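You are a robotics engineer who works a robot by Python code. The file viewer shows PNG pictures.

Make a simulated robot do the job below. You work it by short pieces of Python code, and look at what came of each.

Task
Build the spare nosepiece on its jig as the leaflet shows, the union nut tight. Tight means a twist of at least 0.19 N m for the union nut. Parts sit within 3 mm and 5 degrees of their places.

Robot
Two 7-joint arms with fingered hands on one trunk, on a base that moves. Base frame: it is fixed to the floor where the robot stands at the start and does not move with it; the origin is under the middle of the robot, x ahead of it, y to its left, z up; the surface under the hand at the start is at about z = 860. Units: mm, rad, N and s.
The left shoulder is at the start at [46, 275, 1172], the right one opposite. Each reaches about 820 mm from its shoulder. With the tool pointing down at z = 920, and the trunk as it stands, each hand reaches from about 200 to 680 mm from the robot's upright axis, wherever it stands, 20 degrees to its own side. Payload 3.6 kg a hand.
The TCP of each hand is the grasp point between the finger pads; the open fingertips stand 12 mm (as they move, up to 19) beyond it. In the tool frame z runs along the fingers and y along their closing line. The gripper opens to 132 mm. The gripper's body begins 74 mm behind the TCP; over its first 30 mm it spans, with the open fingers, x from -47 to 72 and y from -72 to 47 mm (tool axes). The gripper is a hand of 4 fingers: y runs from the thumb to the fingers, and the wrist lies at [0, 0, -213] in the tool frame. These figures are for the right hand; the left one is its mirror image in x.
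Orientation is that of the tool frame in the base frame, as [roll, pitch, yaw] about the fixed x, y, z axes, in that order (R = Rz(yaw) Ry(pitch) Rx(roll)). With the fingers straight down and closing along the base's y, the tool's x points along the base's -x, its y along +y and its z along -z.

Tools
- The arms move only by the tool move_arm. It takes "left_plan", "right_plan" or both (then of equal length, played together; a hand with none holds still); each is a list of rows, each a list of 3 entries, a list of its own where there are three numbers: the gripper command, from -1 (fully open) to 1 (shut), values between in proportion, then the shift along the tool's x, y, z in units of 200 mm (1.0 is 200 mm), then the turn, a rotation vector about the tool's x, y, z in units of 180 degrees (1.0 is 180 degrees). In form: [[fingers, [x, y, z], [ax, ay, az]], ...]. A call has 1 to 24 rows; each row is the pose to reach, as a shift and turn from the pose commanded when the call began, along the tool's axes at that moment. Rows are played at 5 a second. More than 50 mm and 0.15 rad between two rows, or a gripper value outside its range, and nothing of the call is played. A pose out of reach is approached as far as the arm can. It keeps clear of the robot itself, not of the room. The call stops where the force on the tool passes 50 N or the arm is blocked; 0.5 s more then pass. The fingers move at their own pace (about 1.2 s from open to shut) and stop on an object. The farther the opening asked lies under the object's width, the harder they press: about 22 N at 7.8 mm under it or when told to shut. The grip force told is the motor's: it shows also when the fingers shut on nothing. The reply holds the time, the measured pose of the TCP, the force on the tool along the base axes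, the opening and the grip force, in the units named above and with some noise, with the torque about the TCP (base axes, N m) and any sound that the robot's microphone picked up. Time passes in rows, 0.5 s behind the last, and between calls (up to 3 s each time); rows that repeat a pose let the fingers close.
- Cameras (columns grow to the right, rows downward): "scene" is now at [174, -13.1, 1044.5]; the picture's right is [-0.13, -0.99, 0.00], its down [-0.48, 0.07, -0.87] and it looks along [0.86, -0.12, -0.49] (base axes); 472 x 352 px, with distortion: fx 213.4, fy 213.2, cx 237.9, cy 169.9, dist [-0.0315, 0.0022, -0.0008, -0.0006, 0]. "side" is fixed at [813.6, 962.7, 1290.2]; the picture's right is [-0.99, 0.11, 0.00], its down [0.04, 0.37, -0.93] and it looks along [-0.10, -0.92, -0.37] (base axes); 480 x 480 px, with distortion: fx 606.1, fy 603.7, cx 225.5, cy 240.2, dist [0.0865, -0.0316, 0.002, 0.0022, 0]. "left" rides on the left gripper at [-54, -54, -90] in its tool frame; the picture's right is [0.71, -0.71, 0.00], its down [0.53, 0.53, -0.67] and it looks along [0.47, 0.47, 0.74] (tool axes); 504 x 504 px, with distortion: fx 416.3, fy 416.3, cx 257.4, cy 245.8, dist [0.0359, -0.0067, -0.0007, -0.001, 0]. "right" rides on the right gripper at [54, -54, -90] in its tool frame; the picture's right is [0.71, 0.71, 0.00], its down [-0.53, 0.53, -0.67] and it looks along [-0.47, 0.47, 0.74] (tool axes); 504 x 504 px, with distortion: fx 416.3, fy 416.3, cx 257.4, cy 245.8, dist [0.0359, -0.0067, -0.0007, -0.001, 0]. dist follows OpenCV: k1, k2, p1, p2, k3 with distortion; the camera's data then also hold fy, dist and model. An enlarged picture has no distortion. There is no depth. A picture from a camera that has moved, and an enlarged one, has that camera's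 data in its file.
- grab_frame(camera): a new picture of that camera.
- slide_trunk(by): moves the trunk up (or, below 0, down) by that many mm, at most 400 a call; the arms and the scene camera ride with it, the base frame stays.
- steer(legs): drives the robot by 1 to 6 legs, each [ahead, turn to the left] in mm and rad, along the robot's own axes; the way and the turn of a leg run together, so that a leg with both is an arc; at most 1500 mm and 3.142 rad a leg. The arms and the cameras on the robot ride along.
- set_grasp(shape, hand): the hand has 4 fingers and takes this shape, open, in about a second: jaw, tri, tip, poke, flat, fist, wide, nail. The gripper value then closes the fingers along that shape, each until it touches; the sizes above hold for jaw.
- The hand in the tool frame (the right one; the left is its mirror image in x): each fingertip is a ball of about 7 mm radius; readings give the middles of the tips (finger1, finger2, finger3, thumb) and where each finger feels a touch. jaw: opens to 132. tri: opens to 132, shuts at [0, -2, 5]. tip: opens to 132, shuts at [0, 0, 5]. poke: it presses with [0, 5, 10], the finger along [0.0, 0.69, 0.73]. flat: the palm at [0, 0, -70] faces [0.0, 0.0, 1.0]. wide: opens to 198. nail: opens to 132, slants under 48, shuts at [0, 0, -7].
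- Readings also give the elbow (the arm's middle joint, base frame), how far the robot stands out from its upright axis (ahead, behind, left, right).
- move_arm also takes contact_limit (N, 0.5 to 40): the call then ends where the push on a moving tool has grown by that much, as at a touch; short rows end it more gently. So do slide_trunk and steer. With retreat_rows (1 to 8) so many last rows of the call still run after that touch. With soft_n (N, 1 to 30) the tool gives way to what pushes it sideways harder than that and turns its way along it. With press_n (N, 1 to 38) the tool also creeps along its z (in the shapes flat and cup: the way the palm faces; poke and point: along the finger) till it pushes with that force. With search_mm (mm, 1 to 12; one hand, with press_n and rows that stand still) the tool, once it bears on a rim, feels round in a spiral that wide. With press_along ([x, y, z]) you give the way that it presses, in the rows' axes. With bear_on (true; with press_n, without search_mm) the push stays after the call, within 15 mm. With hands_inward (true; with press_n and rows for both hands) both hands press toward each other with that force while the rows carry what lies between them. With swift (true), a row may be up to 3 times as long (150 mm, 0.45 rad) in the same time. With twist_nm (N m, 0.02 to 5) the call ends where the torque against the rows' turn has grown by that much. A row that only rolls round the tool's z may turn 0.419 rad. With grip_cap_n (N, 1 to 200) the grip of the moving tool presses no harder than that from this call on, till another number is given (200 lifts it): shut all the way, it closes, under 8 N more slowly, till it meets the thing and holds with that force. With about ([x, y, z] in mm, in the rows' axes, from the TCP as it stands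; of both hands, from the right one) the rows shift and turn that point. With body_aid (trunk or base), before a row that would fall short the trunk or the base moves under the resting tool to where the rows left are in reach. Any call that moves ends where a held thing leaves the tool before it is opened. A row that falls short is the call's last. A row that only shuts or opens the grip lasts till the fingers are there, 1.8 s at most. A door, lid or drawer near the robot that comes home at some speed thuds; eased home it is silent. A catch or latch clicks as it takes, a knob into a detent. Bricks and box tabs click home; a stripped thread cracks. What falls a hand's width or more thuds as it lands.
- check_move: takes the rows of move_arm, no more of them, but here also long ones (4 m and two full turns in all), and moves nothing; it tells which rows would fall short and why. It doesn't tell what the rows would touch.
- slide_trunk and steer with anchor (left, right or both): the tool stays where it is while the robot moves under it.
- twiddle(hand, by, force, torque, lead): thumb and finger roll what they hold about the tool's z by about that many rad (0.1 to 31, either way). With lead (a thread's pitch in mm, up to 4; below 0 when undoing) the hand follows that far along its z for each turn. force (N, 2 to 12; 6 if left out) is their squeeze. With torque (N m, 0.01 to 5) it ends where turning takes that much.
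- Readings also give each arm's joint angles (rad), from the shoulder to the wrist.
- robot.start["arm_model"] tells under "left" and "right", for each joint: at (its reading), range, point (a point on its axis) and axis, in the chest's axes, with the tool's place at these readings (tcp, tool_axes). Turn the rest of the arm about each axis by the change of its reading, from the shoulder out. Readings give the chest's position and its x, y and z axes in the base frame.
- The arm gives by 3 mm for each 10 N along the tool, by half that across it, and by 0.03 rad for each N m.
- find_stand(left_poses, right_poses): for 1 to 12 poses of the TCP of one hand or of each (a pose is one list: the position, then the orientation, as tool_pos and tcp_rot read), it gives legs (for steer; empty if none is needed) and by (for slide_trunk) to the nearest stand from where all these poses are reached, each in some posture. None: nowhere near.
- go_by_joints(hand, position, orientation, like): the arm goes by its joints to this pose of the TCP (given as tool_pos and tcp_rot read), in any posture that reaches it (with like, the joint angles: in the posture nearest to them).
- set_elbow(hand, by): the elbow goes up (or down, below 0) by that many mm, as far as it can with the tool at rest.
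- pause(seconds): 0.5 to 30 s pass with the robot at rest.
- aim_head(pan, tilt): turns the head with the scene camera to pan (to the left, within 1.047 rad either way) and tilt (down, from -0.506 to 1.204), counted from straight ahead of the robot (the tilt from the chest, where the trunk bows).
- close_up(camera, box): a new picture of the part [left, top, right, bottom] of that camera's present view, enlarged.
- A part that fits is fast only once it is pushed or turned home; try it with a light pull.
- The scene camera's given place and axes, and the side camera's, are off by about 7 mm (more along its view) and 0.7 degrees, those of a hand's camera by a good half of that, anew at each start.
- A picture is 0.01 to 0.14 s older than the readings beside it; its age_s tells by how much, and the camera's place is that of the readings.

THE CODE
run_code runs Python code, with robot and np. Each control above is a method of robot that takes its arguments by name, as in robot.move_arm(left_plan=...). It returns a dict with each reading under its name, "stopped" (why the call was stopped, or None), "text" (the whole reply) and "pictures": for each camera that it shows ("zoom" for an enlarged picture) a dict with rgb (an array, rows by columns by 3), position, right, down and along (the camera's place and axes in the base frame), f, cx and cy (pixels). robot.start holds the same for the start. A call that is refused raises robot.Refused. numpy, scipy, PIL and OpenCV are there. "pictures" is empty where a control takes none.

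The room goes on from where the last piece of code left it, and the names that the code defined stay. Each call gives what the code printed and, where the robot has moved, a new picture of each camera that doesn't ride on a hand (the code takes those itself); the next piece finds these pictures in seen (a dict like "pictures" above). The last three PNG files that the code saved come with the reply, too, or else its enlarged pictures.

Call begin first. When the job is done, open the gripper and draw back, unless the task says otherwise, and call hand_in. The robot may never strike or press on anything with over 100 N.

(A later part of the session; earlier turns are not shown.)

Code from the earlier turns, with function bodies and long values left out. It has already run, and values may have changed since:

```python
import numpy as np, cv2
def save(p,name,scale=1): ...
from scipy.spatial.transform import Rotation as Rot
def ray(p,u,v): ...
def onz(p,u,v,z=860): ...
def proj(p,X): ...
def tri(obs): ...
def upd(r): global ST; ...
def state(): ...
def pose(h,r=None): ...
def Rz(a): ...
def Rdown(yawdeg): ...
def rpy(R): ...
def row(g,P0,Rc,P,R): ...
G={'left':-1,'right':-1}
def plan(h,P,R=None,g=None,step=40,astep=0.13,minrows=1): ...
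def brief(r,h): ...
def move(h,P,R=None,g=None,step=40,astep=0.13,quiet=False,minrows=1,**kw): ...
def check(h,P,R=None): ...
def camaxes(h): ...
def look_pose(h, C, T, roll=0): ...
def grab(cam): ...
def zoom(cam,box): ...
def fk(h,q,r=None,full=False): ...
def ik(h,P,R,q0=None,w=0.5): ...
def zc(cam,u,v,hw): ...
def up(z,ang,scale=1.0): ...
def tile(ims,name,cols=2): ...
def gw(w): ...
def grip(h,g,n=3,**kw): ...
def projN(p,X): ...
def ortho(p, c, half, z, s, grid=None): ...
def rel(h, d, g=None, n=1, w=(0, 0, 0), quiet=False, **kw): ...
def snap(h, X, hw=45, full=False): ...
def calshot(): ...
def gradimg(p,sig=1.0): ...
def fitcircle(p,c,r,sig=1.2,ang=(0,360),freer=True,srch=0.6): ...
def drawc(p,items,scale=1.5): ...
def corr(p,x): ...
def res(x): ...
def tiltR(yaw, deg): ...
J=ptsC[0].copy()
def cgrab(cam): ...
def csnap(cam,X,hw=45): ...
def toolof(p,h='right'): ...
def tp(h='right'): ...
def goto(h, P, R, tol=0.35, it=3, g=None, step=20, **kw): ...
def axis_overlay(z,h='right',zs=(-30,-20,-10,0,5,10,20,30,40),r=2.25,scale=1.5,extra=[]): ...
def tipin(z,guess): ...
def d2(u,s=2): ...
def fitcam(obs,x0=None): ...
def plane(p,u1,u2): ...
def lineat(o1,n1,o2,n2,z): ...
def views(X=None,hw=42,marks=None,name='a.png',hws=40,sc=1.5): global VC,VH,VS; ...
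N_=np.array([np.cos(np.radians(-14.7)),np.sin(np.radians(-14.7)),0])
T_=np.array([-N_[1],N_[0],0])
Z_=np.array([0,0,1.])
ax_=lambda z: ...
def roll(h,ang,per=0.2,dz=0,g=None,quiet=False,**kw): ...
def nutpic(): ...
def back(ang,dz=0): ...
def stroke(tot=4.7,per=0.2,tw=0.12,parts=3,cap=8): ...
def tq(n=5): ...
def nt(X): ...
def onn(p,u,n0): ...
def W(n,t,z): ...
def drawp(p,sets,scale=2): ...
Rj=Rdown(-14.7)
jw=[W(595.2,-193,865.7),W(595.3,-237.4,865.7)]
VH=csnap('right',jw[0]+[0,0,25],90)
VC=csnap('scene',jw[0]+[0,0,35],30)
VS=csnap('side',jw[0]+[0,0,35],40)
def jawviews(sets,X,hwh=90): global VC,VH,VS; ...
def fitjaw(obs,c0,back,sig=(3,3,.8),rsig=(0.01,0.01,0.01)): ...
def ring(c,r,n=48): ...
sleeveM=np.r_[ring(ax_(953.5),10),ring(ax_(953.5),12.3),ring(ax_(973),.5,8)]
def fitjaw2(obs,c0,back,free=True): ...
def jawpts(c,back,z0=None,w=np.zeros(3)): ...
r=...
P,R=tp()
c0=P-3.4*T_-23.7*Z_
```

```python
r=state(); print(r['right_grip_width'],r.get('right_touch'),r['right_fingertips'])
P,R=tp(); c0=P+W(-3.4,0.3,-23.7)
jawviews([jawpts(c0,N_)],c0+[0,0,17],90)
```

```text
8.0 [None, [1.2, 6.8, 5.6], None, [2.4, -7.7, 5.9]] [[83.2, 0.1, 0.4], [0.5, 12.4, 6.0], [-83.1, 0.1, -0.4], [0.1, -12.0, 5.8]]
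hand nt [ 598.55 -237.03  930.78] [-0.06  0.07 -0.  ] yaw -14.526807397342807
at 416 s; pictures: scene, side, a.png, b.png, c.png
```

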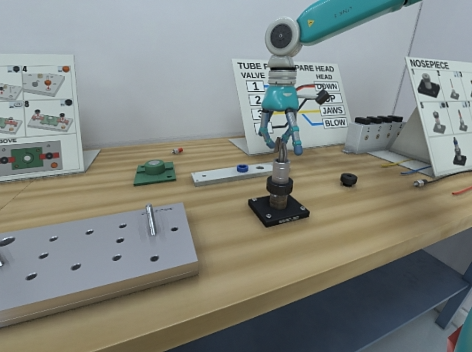

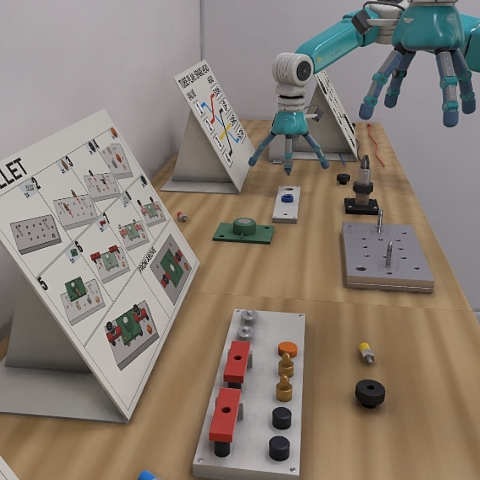

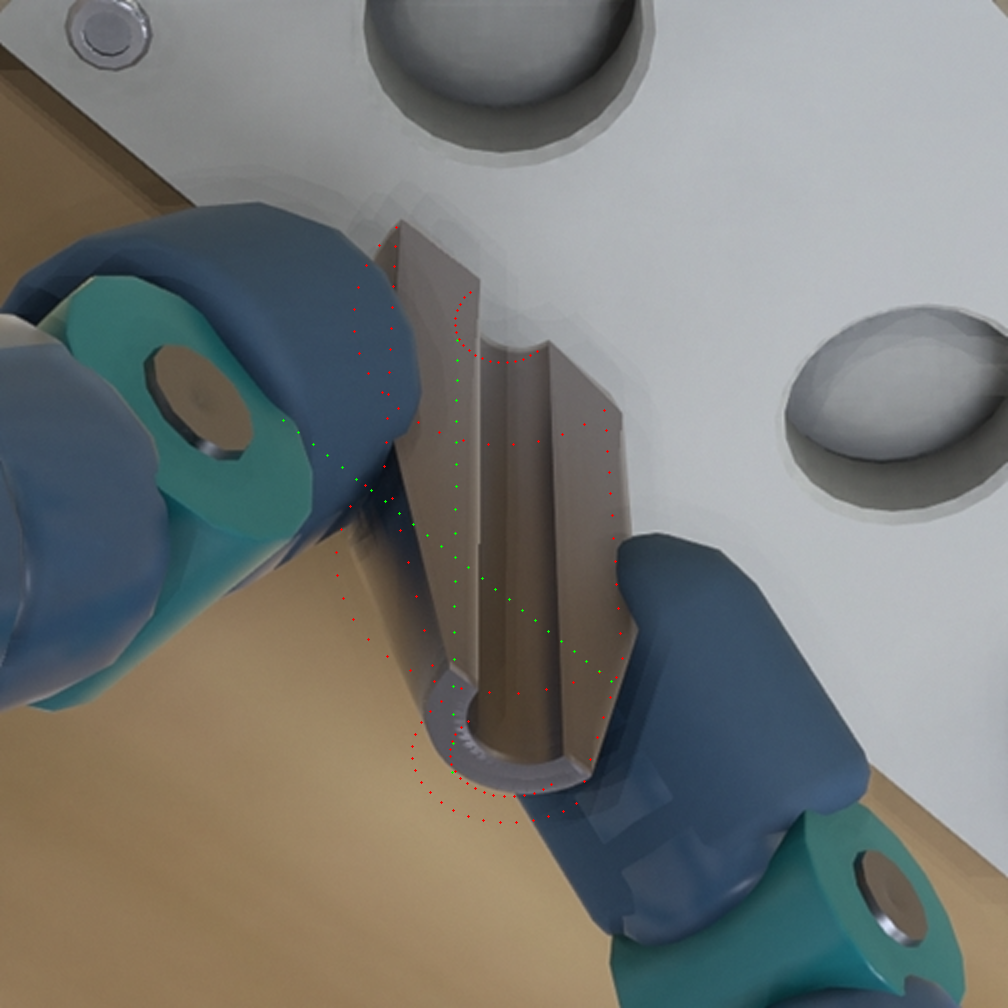

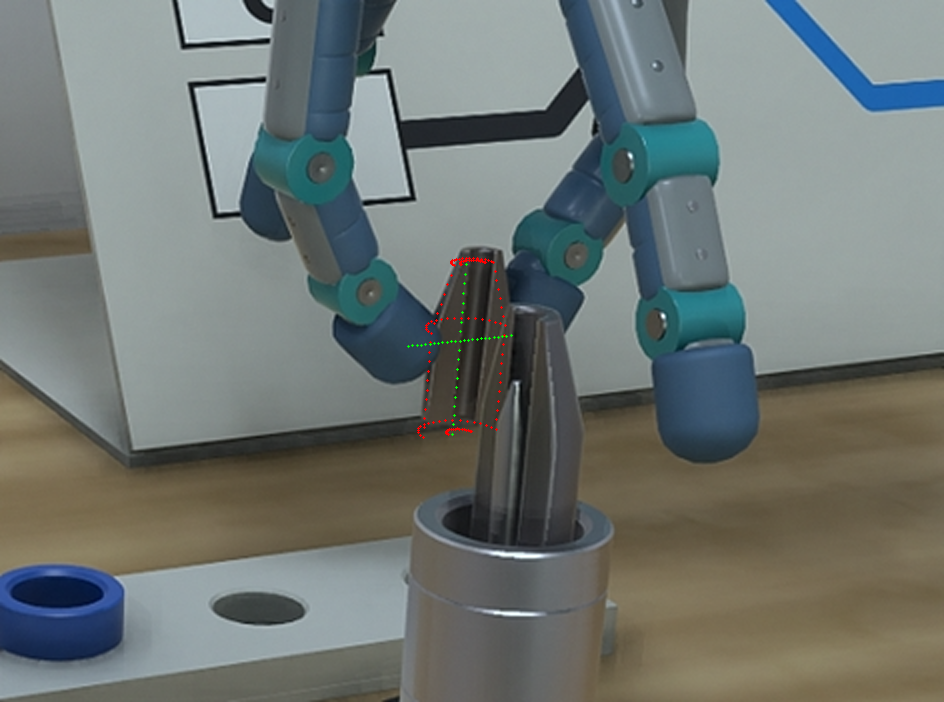

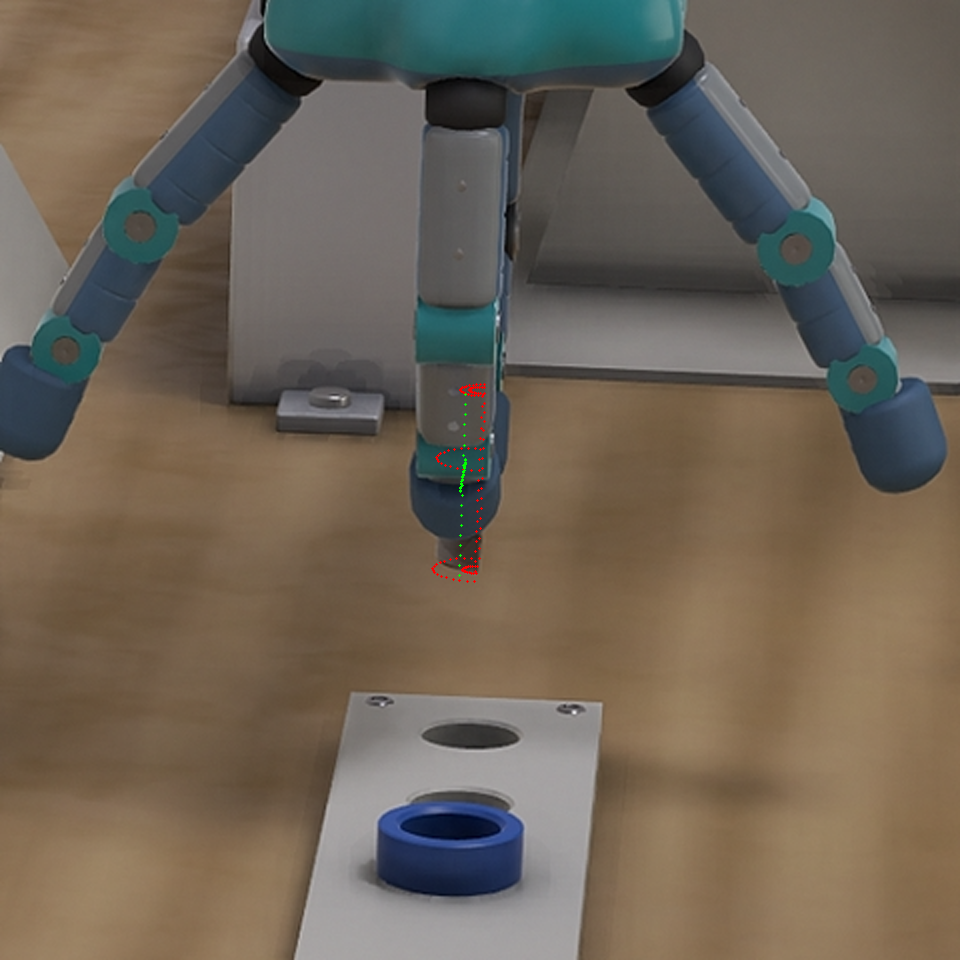

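```python
Rb=Rdown(75.3)
r=move('right',W(570,-220,1030),Rj,step=20,quiet=True)
r=move('right',W(490,-175,1030),Rb,step=20,quiet=True)
r=move('right',ax_(1030)+5.5*T_,Rb,step=15,quiet=True)
P,R=tp(); r=rel('right',ax_(1011)+5.5*T_-P,n=6,w=np.degrees(Rot.from_matrix(Rb@R.T).as_rotvec()),contact_limit=2); print(r.get('right_touch'),r['right_joint angles'])
P,R=tp(); c0=P-4.2*T_-23.7*Z_
jawviews([jawpts(c0,T_),jawpts(ax_(945.5),-T_),sleeveM],ax_(988),110)
```

```text
t 423.9 right P [ 383.4 -248.8 1009.5] rpy [ 179.91    0.29 -104.45] F [-0.4, 0.4, 0.5] T [0.0, -0.03, -0.01] w 7.6 gf 4.2 stopped None
[None, [1.0, 8.1, 5.3], None, [2.7, -8.3, 5.8]] [1.737, 1.581, -1.597, 2.334, -1.318, 1.356, 1.435]
hand nt [ 434.33 -142.49 1010.77] [ 0.19  0.07 -0.  ] yaw 75.56054862177922
at 424 s; pictures: scene, side, a.png, b.png, c.png
```

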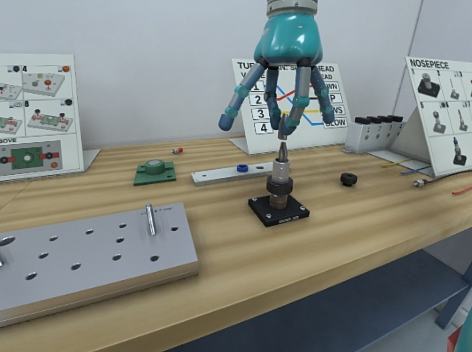

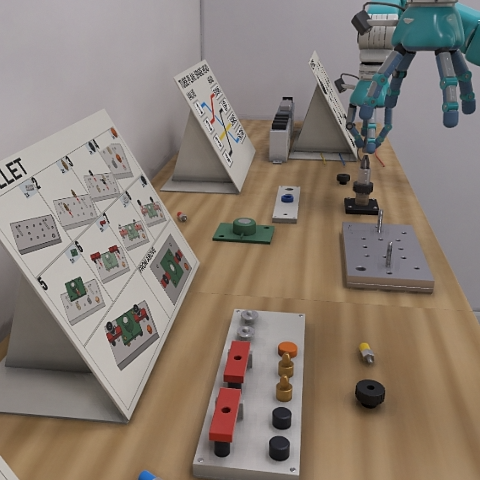

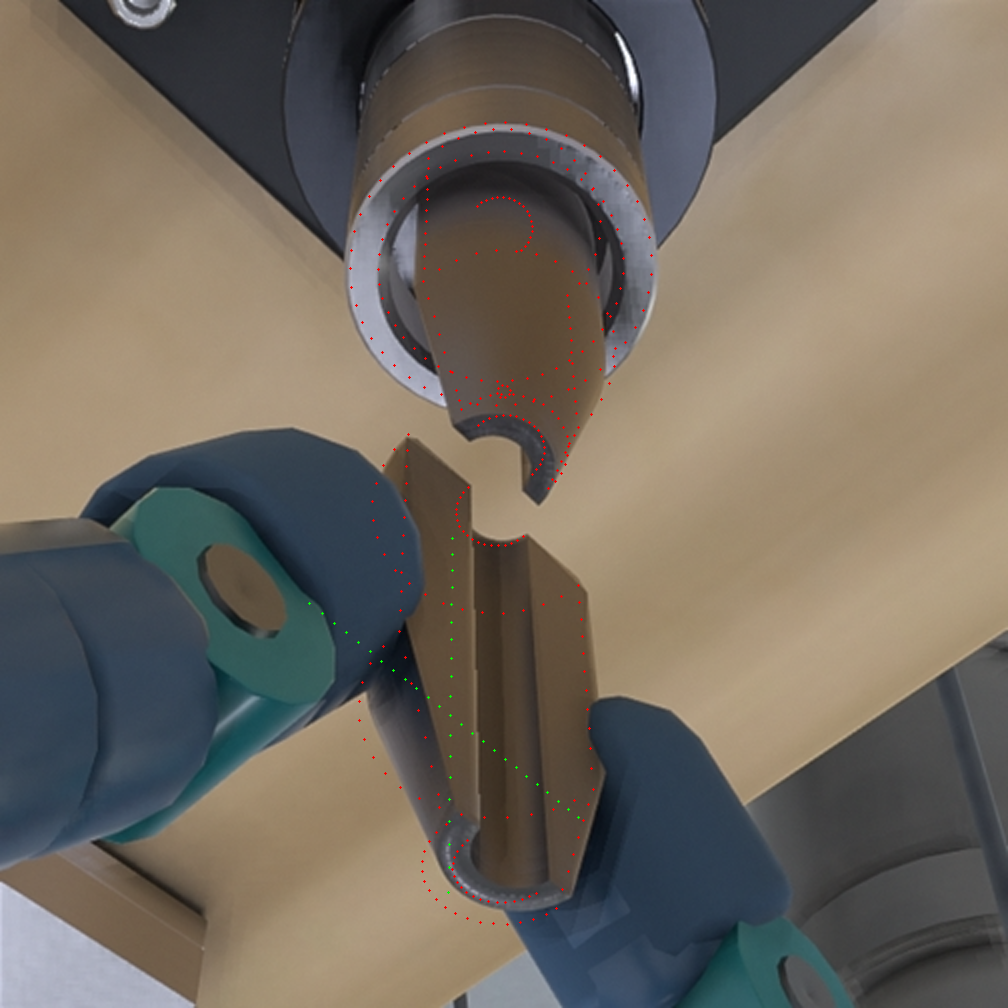

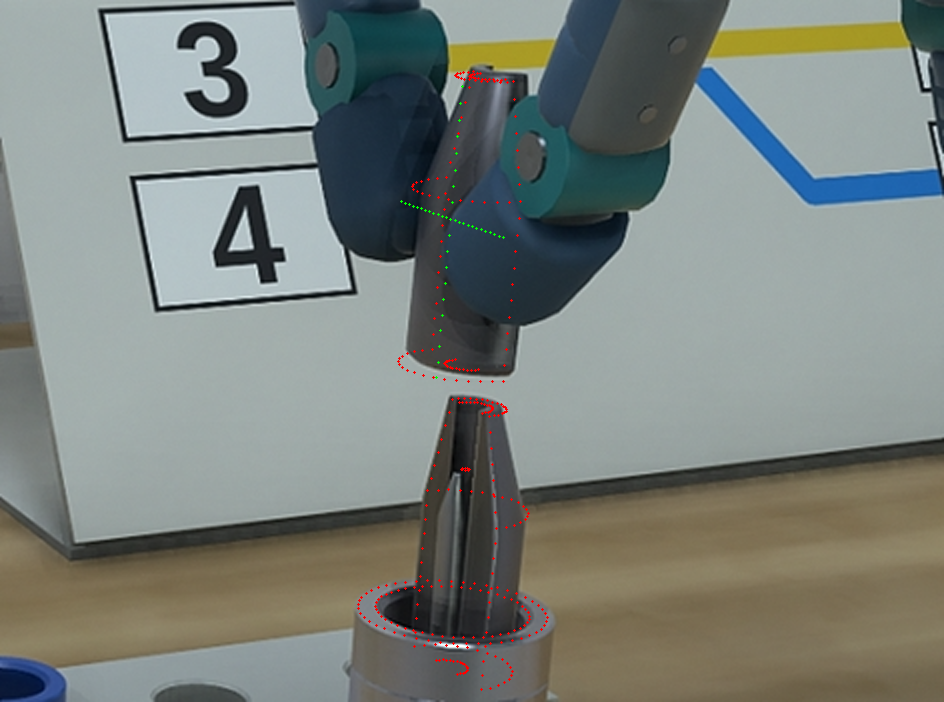

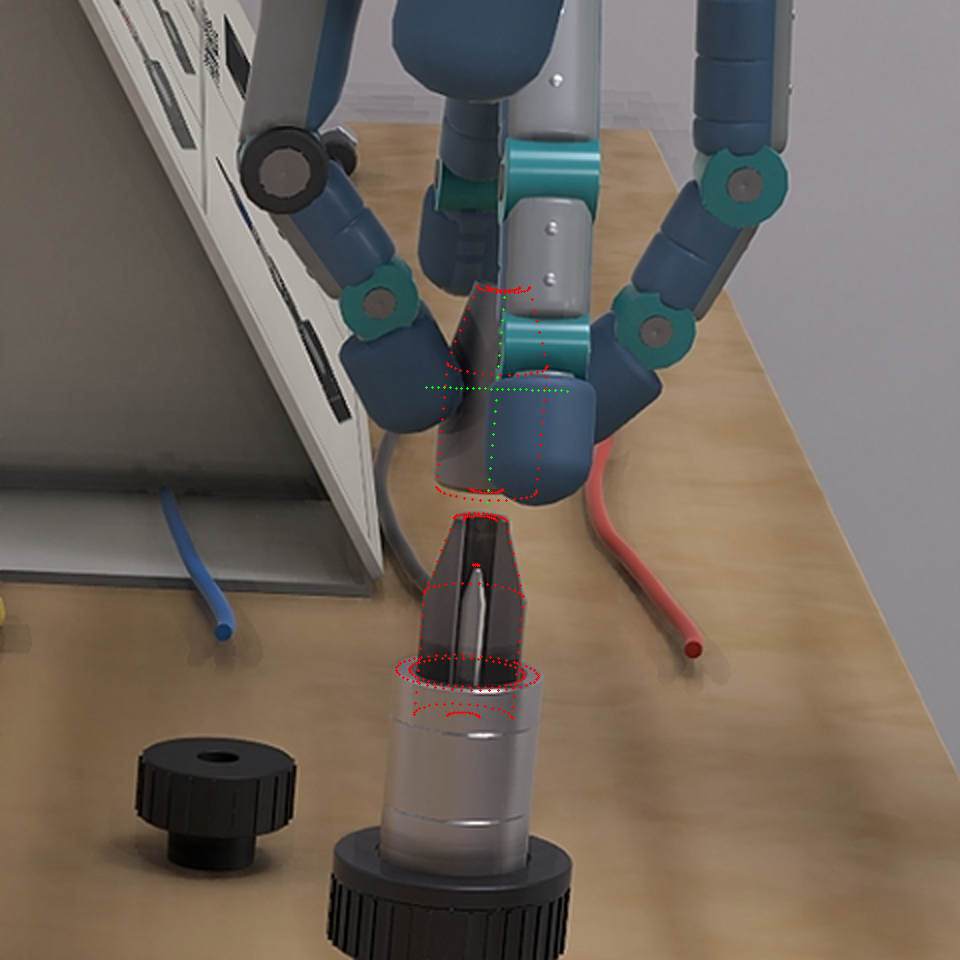

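```python
ob=[(VH,k,u) for k,u in (('botO-',(409,436)),('botI-',(471,486)),('botI+',(527,534)),('botO+',(586,590)),('sh+',(605,770)),('topO+',(571,894)),('topI+',(550,881)),('topO-',(456,817)),('topI-',(477,832)))]
ob+=[(VC,'botO+',(516,372)),(VC,'topO+',(527,74)),(VS,'botO-',(436,483)),(VS,'topO-',(478,281))]
cj,wj,m=fitjaw2(ob,c0,T_,free=False)
sc_,sr_,_=fitcircle(VH,ax_(953.5),12.7,srch=1.0); print('sleeve',nt(sc_),sr_,nt(J))
for u in ((452,425),(470,440),(523,490),(540,505)): print(nt(onz(VH,*d2(u),981.4)))
```

```text
res [-0.7  0.3 -0.3  0.8  0.5  0.2  0.1 -4.1  0.7  4.6  0.1  0.9 -0.1 -0.1 -0.5 -1.5  0.4 -1.  -0.9  0.7  0.3 -0.3  0.9  0.2 -1.  -0. ]
bottom centre nt [ 434.15 -147.34  987.61] in cam0 [ 434.27 -147.    987.24] rot about n,t,z [1.38 0.49 2.7 ] sd [0.29 0.35 0.28] [0.21 0.16 0.47] model [ 4.44 35.71  2.76  8.53 22.08]
sleeve [ 434.55 -147.89  953.5 ] 12.684040501263206 [ 434.85 -148.19  912.1 ]
[ 438.96 -146.95  981.4 ]
[ 437.22 -147.03  981.4 ]
[ 431.61 -146.91  981.4 ]
[ 429.83 -146.93  981.4 ]
at 424 s; pictures: none, as the robot has not moved
```

```python
r=rel('right',W(0.3,1.6,-2),n=3,w=W(-1.2,-0.5,-2.7),quiet=True)
r=rel('right',W(0,0,-12),n=10,contact_limit=1.8); print(r.get('right_touch'))
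if not r['stopped']: r=rel('right',W(0,-0.6,-16.5),n=14,contact_limit=1.8); print(r.get('right_touch'))
P,R=tp()
jawviews([jawpts(ax_(P[2]-23.5)+0.3*T_,T_),sleeveM],ax_(972),100)
```

```text
t 426.9 right P [ 384.6 -247.2  997.6] rpy [-179.91   -0.86 -107.2 ] F [0.1, 0.0, -1.1] T [-0.01, 0.04, 0.0] w 7.6 gf 3.4 stopped None
[None, [0.7, 8.0, 5.8], None, [2.3, -7.5, 5.4]]
t 429.8 right P [ 384.6 -247.   979.4] rpy [-179.79   -0.86 -107.2 ] F [0.2, 1.1, -1.2] T [-0.04, -0.02, 0.02] w 7.6 gf 4.2 stopped None
[None, [1.0, 8.0, 6.5], None, [2.0, -7.7, 6.0]]
hand nt [ 434.04 -141.83  980.87] [-0.89  0.18 -0.  ] yaw 72.75650004006599
at 430 s; pictures: scene, side, a.png, b.png, c.png
```

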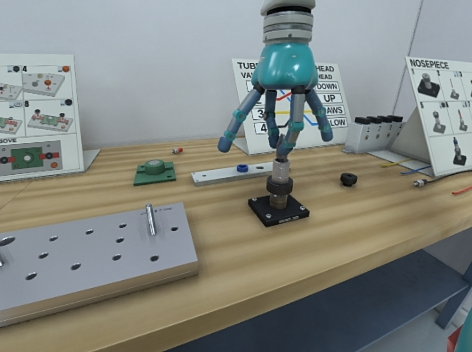

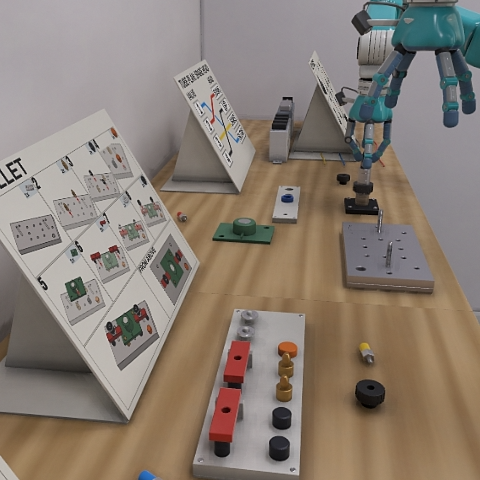

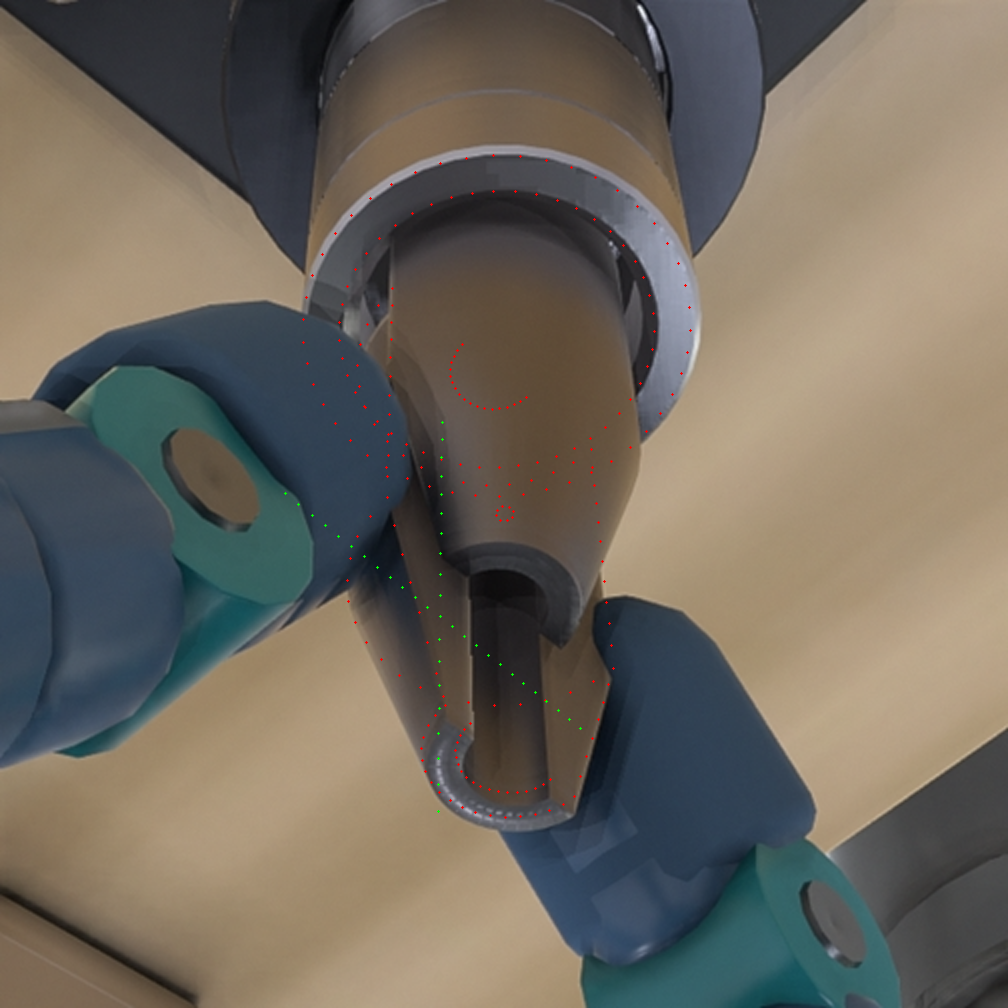

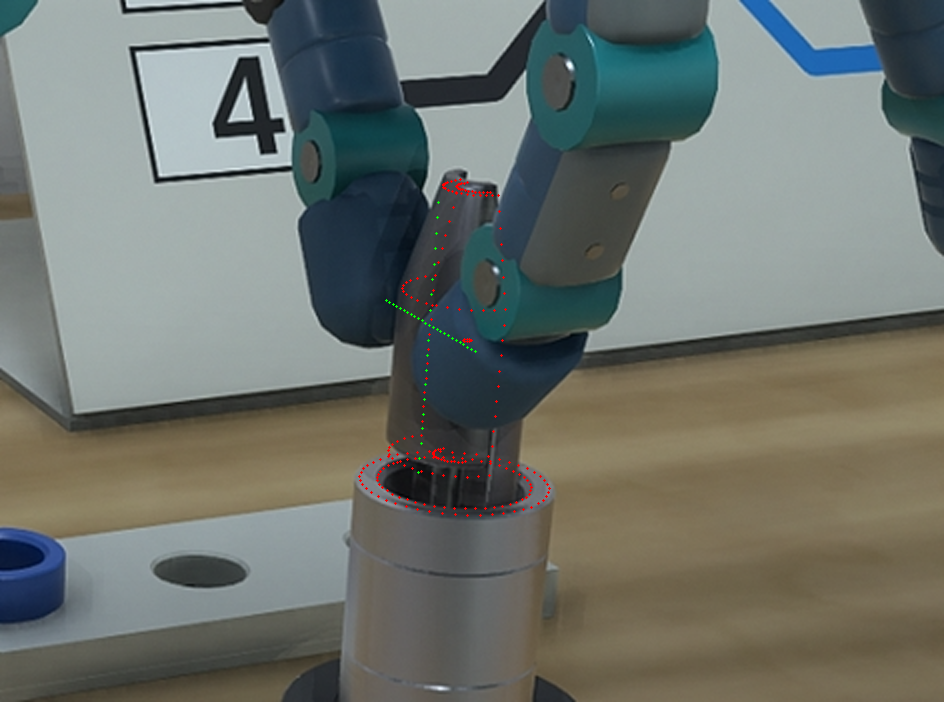

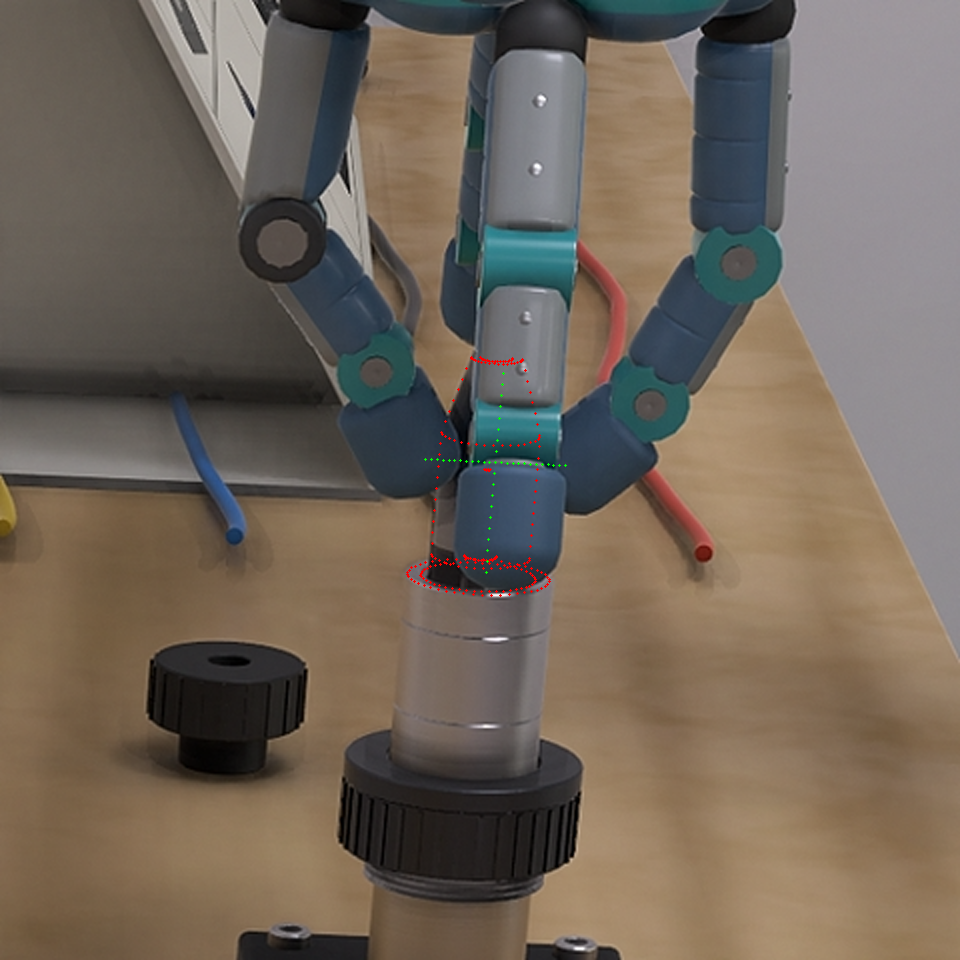

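```python
r=rel('right',W(0,-0.8,-1.5),n=3,contact_limit=2)
r=rel('right',W(0,0,-8),n=14,contact_limit=2); print(r.get('right_touch'))
r=state(); print(r['right_mean force']); P,R=tp()
jawviews([jawpts(ax_(P[2]-23.)+0.3*T_,T_),sleeveM],ax_(968),100)
```

```text
t 430.7 right P [ 384.3 -248.3  979.6] rpy [-179.91   -0.86 -107.2 ] F [-0.5, 0.4, 0.8] T [-0.01, 0.0, -0.01] w 7.6 gf 3.8 stopped None
t 434.2 right P [ 383.8 -249.5  970.3] rpy [-179.91   -0.86 -107.2 ] F [0.9, -0.4, 0.6] T [-0.01, 0.0, -0.01] w 7.6 gf 3.9 stopped None
[None, [1.7, 8.6, 5.6], None, [1.5, -7.7, 5.9]]
[0.2, 0.05, -0.29]
hand nt [ 435.03 -142.75  972.47] [-1.    0.22 -0.  ] yaw 72.85805380507901
at 435 s; pictures: scene, side, a.png, b.png, c.png
```

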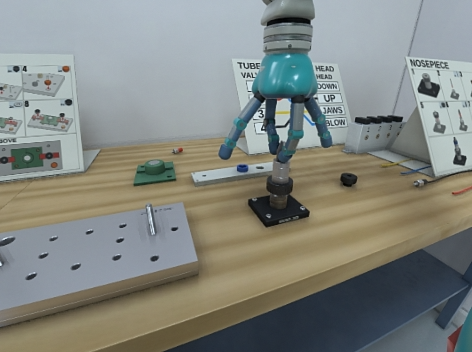

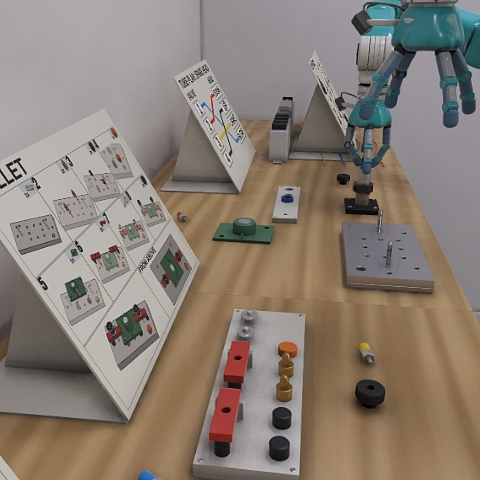

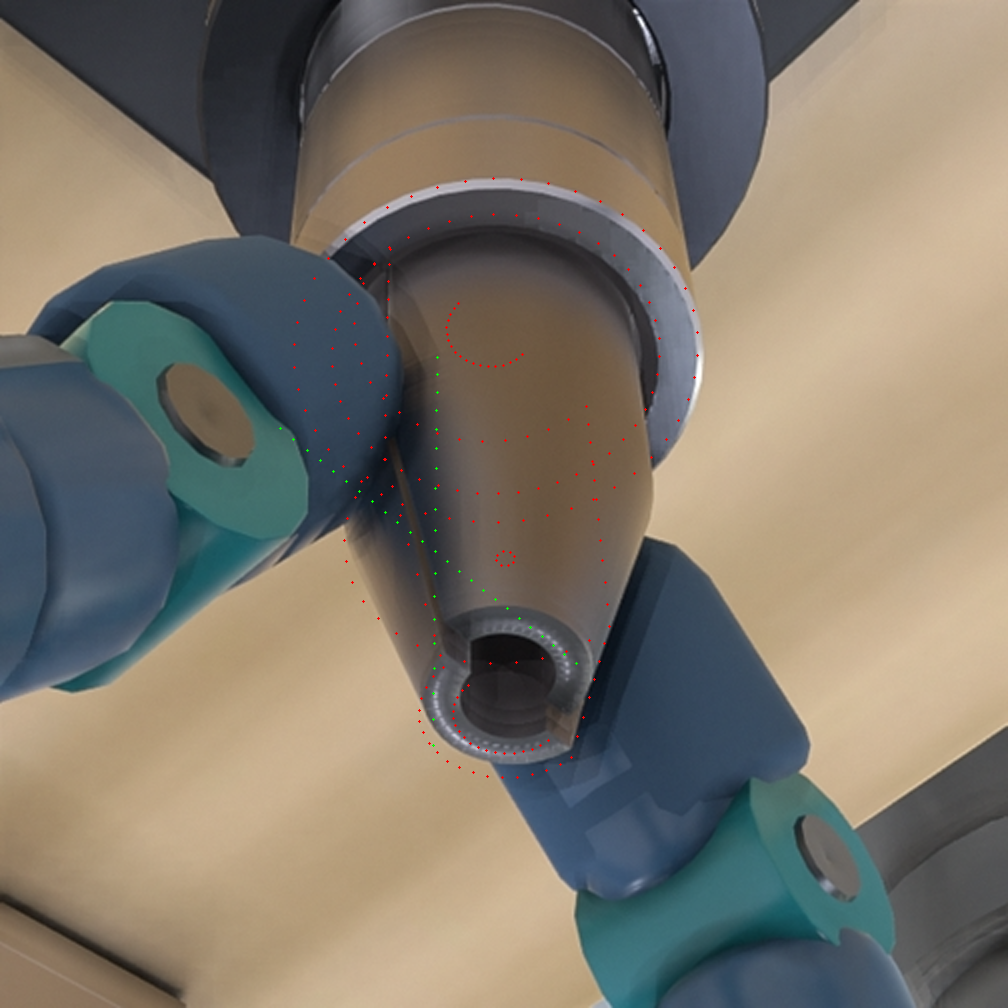

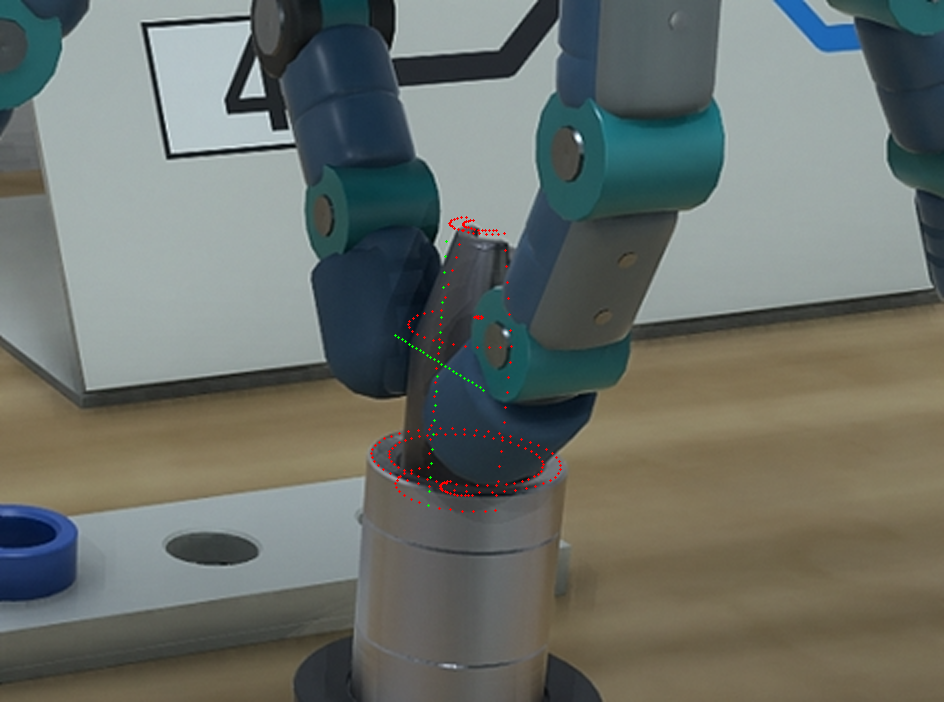

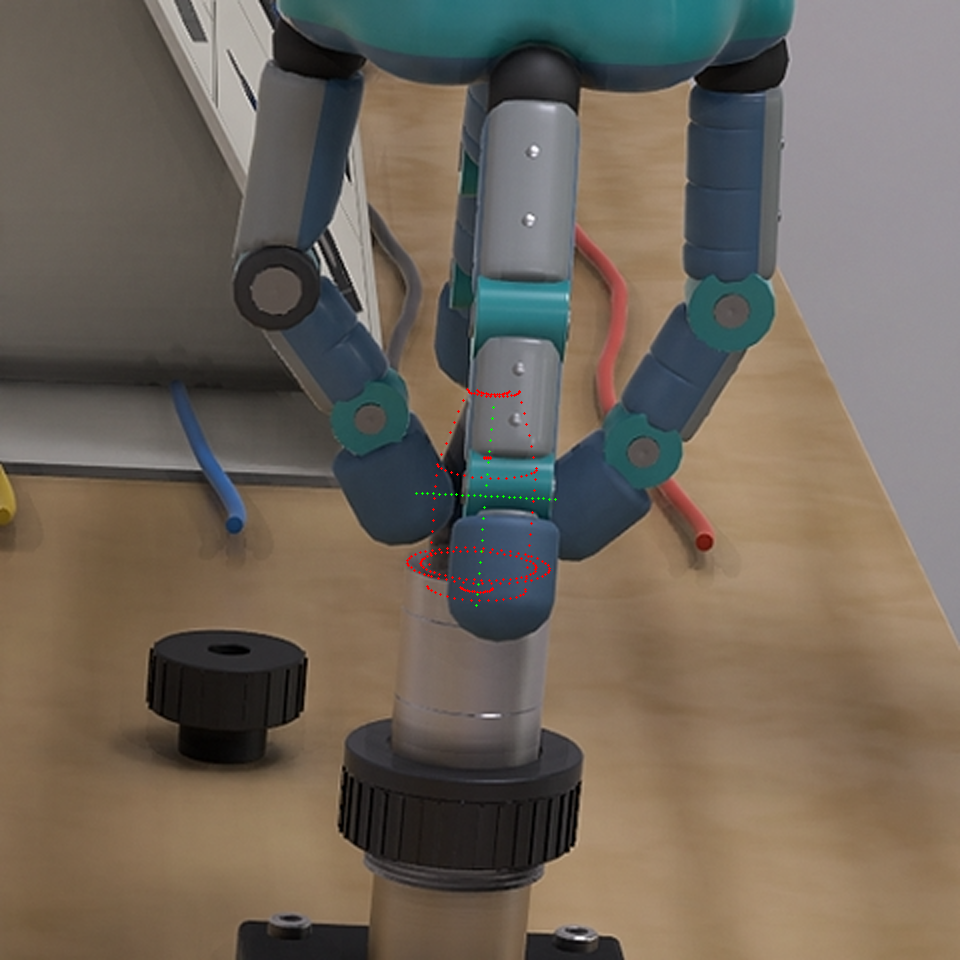

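```python
r=rel('right',W(0,0,-5),n=9,contact_limit=2); print(r.get('right_touch'),nt(tp()[0]))
r=grip('right',gw(30),n=2)
r=rel('right',W(0,0,38),n=6,quiet=True)
jawviews([jawpts(ax_(945.5)+0.25*T_,T_),jawpts(ax_(945.5)-0.25*T_,-T_)],ax_(968),60)
```

```text
t 437.0 right P [ 384.9 -248.4  966.8] rpy [-179.91   -0.86 -107.2 ] F [-0.4, -0.4, 0.2] T [0.0, 0.02, 0.02] w 7.6 gf 3.9 stopped stopped in row 9 (right hand): the force on the tool changed by as much as was asked; the commanded pose now lies on the row's line, as far along as the tool got
[None, [0.5, 6.6, 6.5], None, [1.9, -8.0, 5.7]] [ 436.13 -142.26  968.33]
t 438.5 right P [ 384.9 -248.5  966.6] rpy [-179.91   -0.86 -107.2 ] F [-1.2, 0.3, 0.2] T [-0.01, 0.02, 0.04] w 30.0 gf 0.2 stopped None
hand nt [ 435.17 -142.1  1006.96] [-0.85  0.09 -0.  ] yaw 72.77211390449133
at 440 s; pictures: scene, side, a.png, b.png, c.png
```

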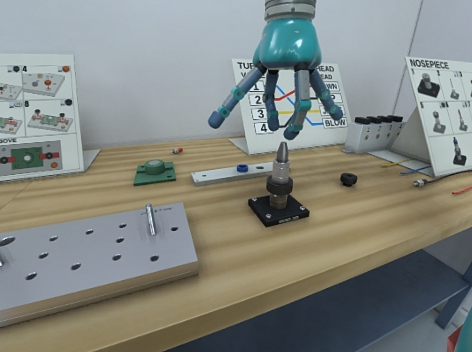

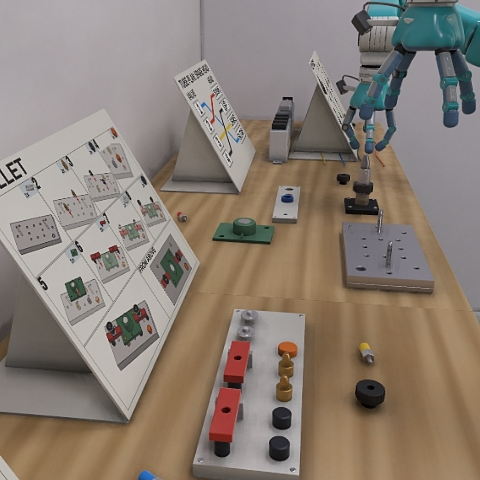

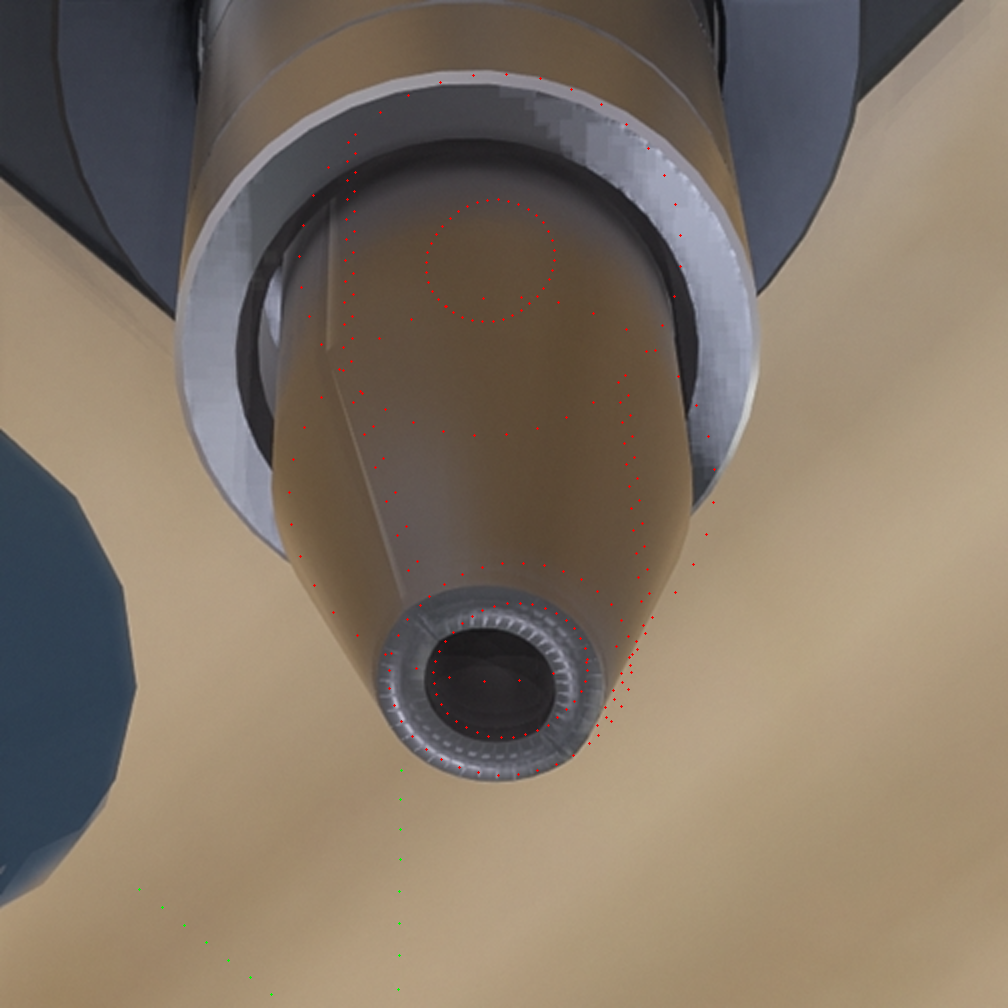

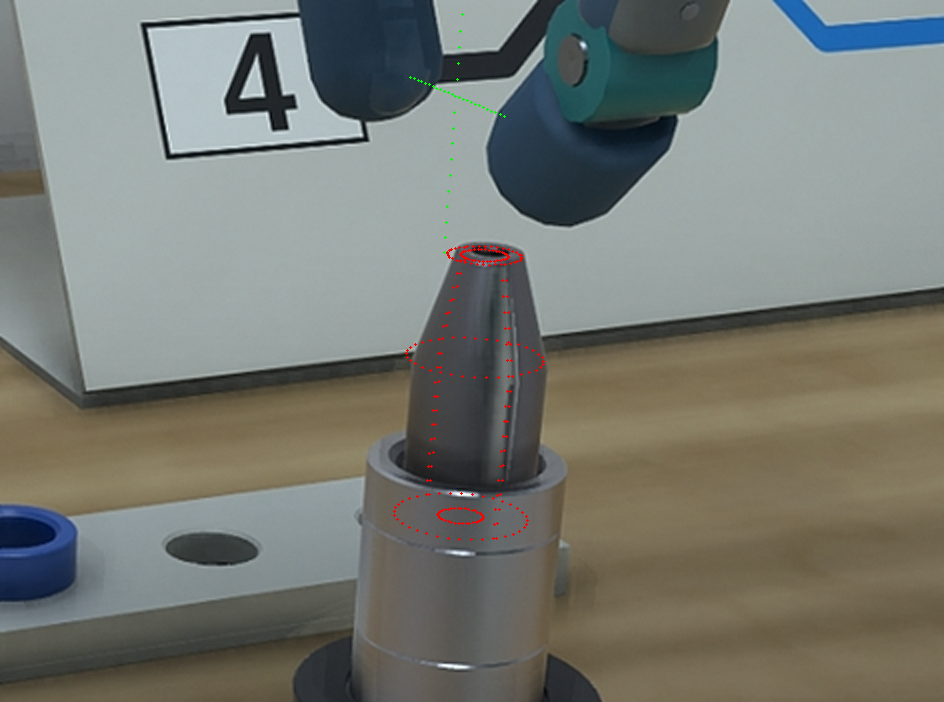

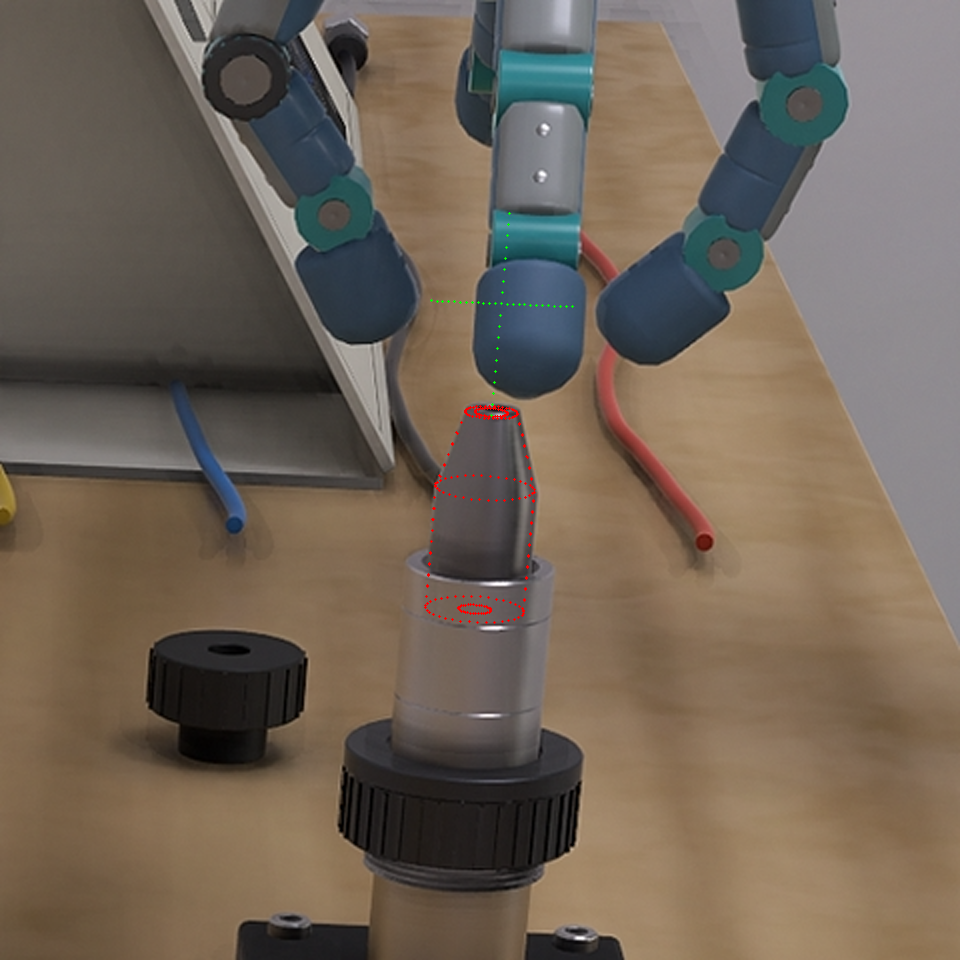

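```python
a,b=onz(VH,*d2((415,614)),981.4),onz(VH,*d2((576,759)),981.4); print('split dir',np.degrees(np.arctan2(*(a-b)[[1,0]])))
r=rel('right',W(0,0,25),n=2,quiet=True)
r=move('right',W(520,-150,1032),Rdown(150),step=25,quiet=True)
r=upd(robot.set_grasp(shape='jaw',hand='right')); G['right']=-1
r=grip('right',gw(46),n=1); print(r['right_fingertips'])
Rg0=W(595,-148.7,883)
r=move('right',W(595,-148.7,1000),Rdown(225),step=25,quiet=True)
r=move('right',W(595,-148.7,960),Rdown(290),step=25,quiet=True); print(r['right_joint angles'])
r=move('right',W(595,-148.7,915),Rdown(290),step=15)
views(Rg0,hw=80,marks=[(Rg0,12.5),(Rg0,9),(Rg0-10*Z_,12.5)])
```

```text
split dir -17.506470327388264
t 446.5 right P [ 466.5 -274.7 1032.3] rpy [179.62  -0.23 -30.25] F [-0.4, -0.1, -0.3] T [-0.01, -0.02, -0.02] w 47.7 gf 0.0 stopped None
[[28.5, -0.3, 4.8], [-0.1, 27.5, 4.7], [-28.6, 0.1, 4.7], [-0.1, -29.1, 5.2]]
[1.436, 1.337, -1.442, 1.691, -1.417, 1.393, -2.719]
t 452.5 right P [ 537.2 -293.8  917.2] rpy [179.74  -0.06 109.66] F [-0.1, -0.4, -0.3] T [0.0, -0.01, -0.01] w 47.0 gf 0.0 stopped None
at 453 s; pictures: scene, side, a.png, b.png, c.png
```

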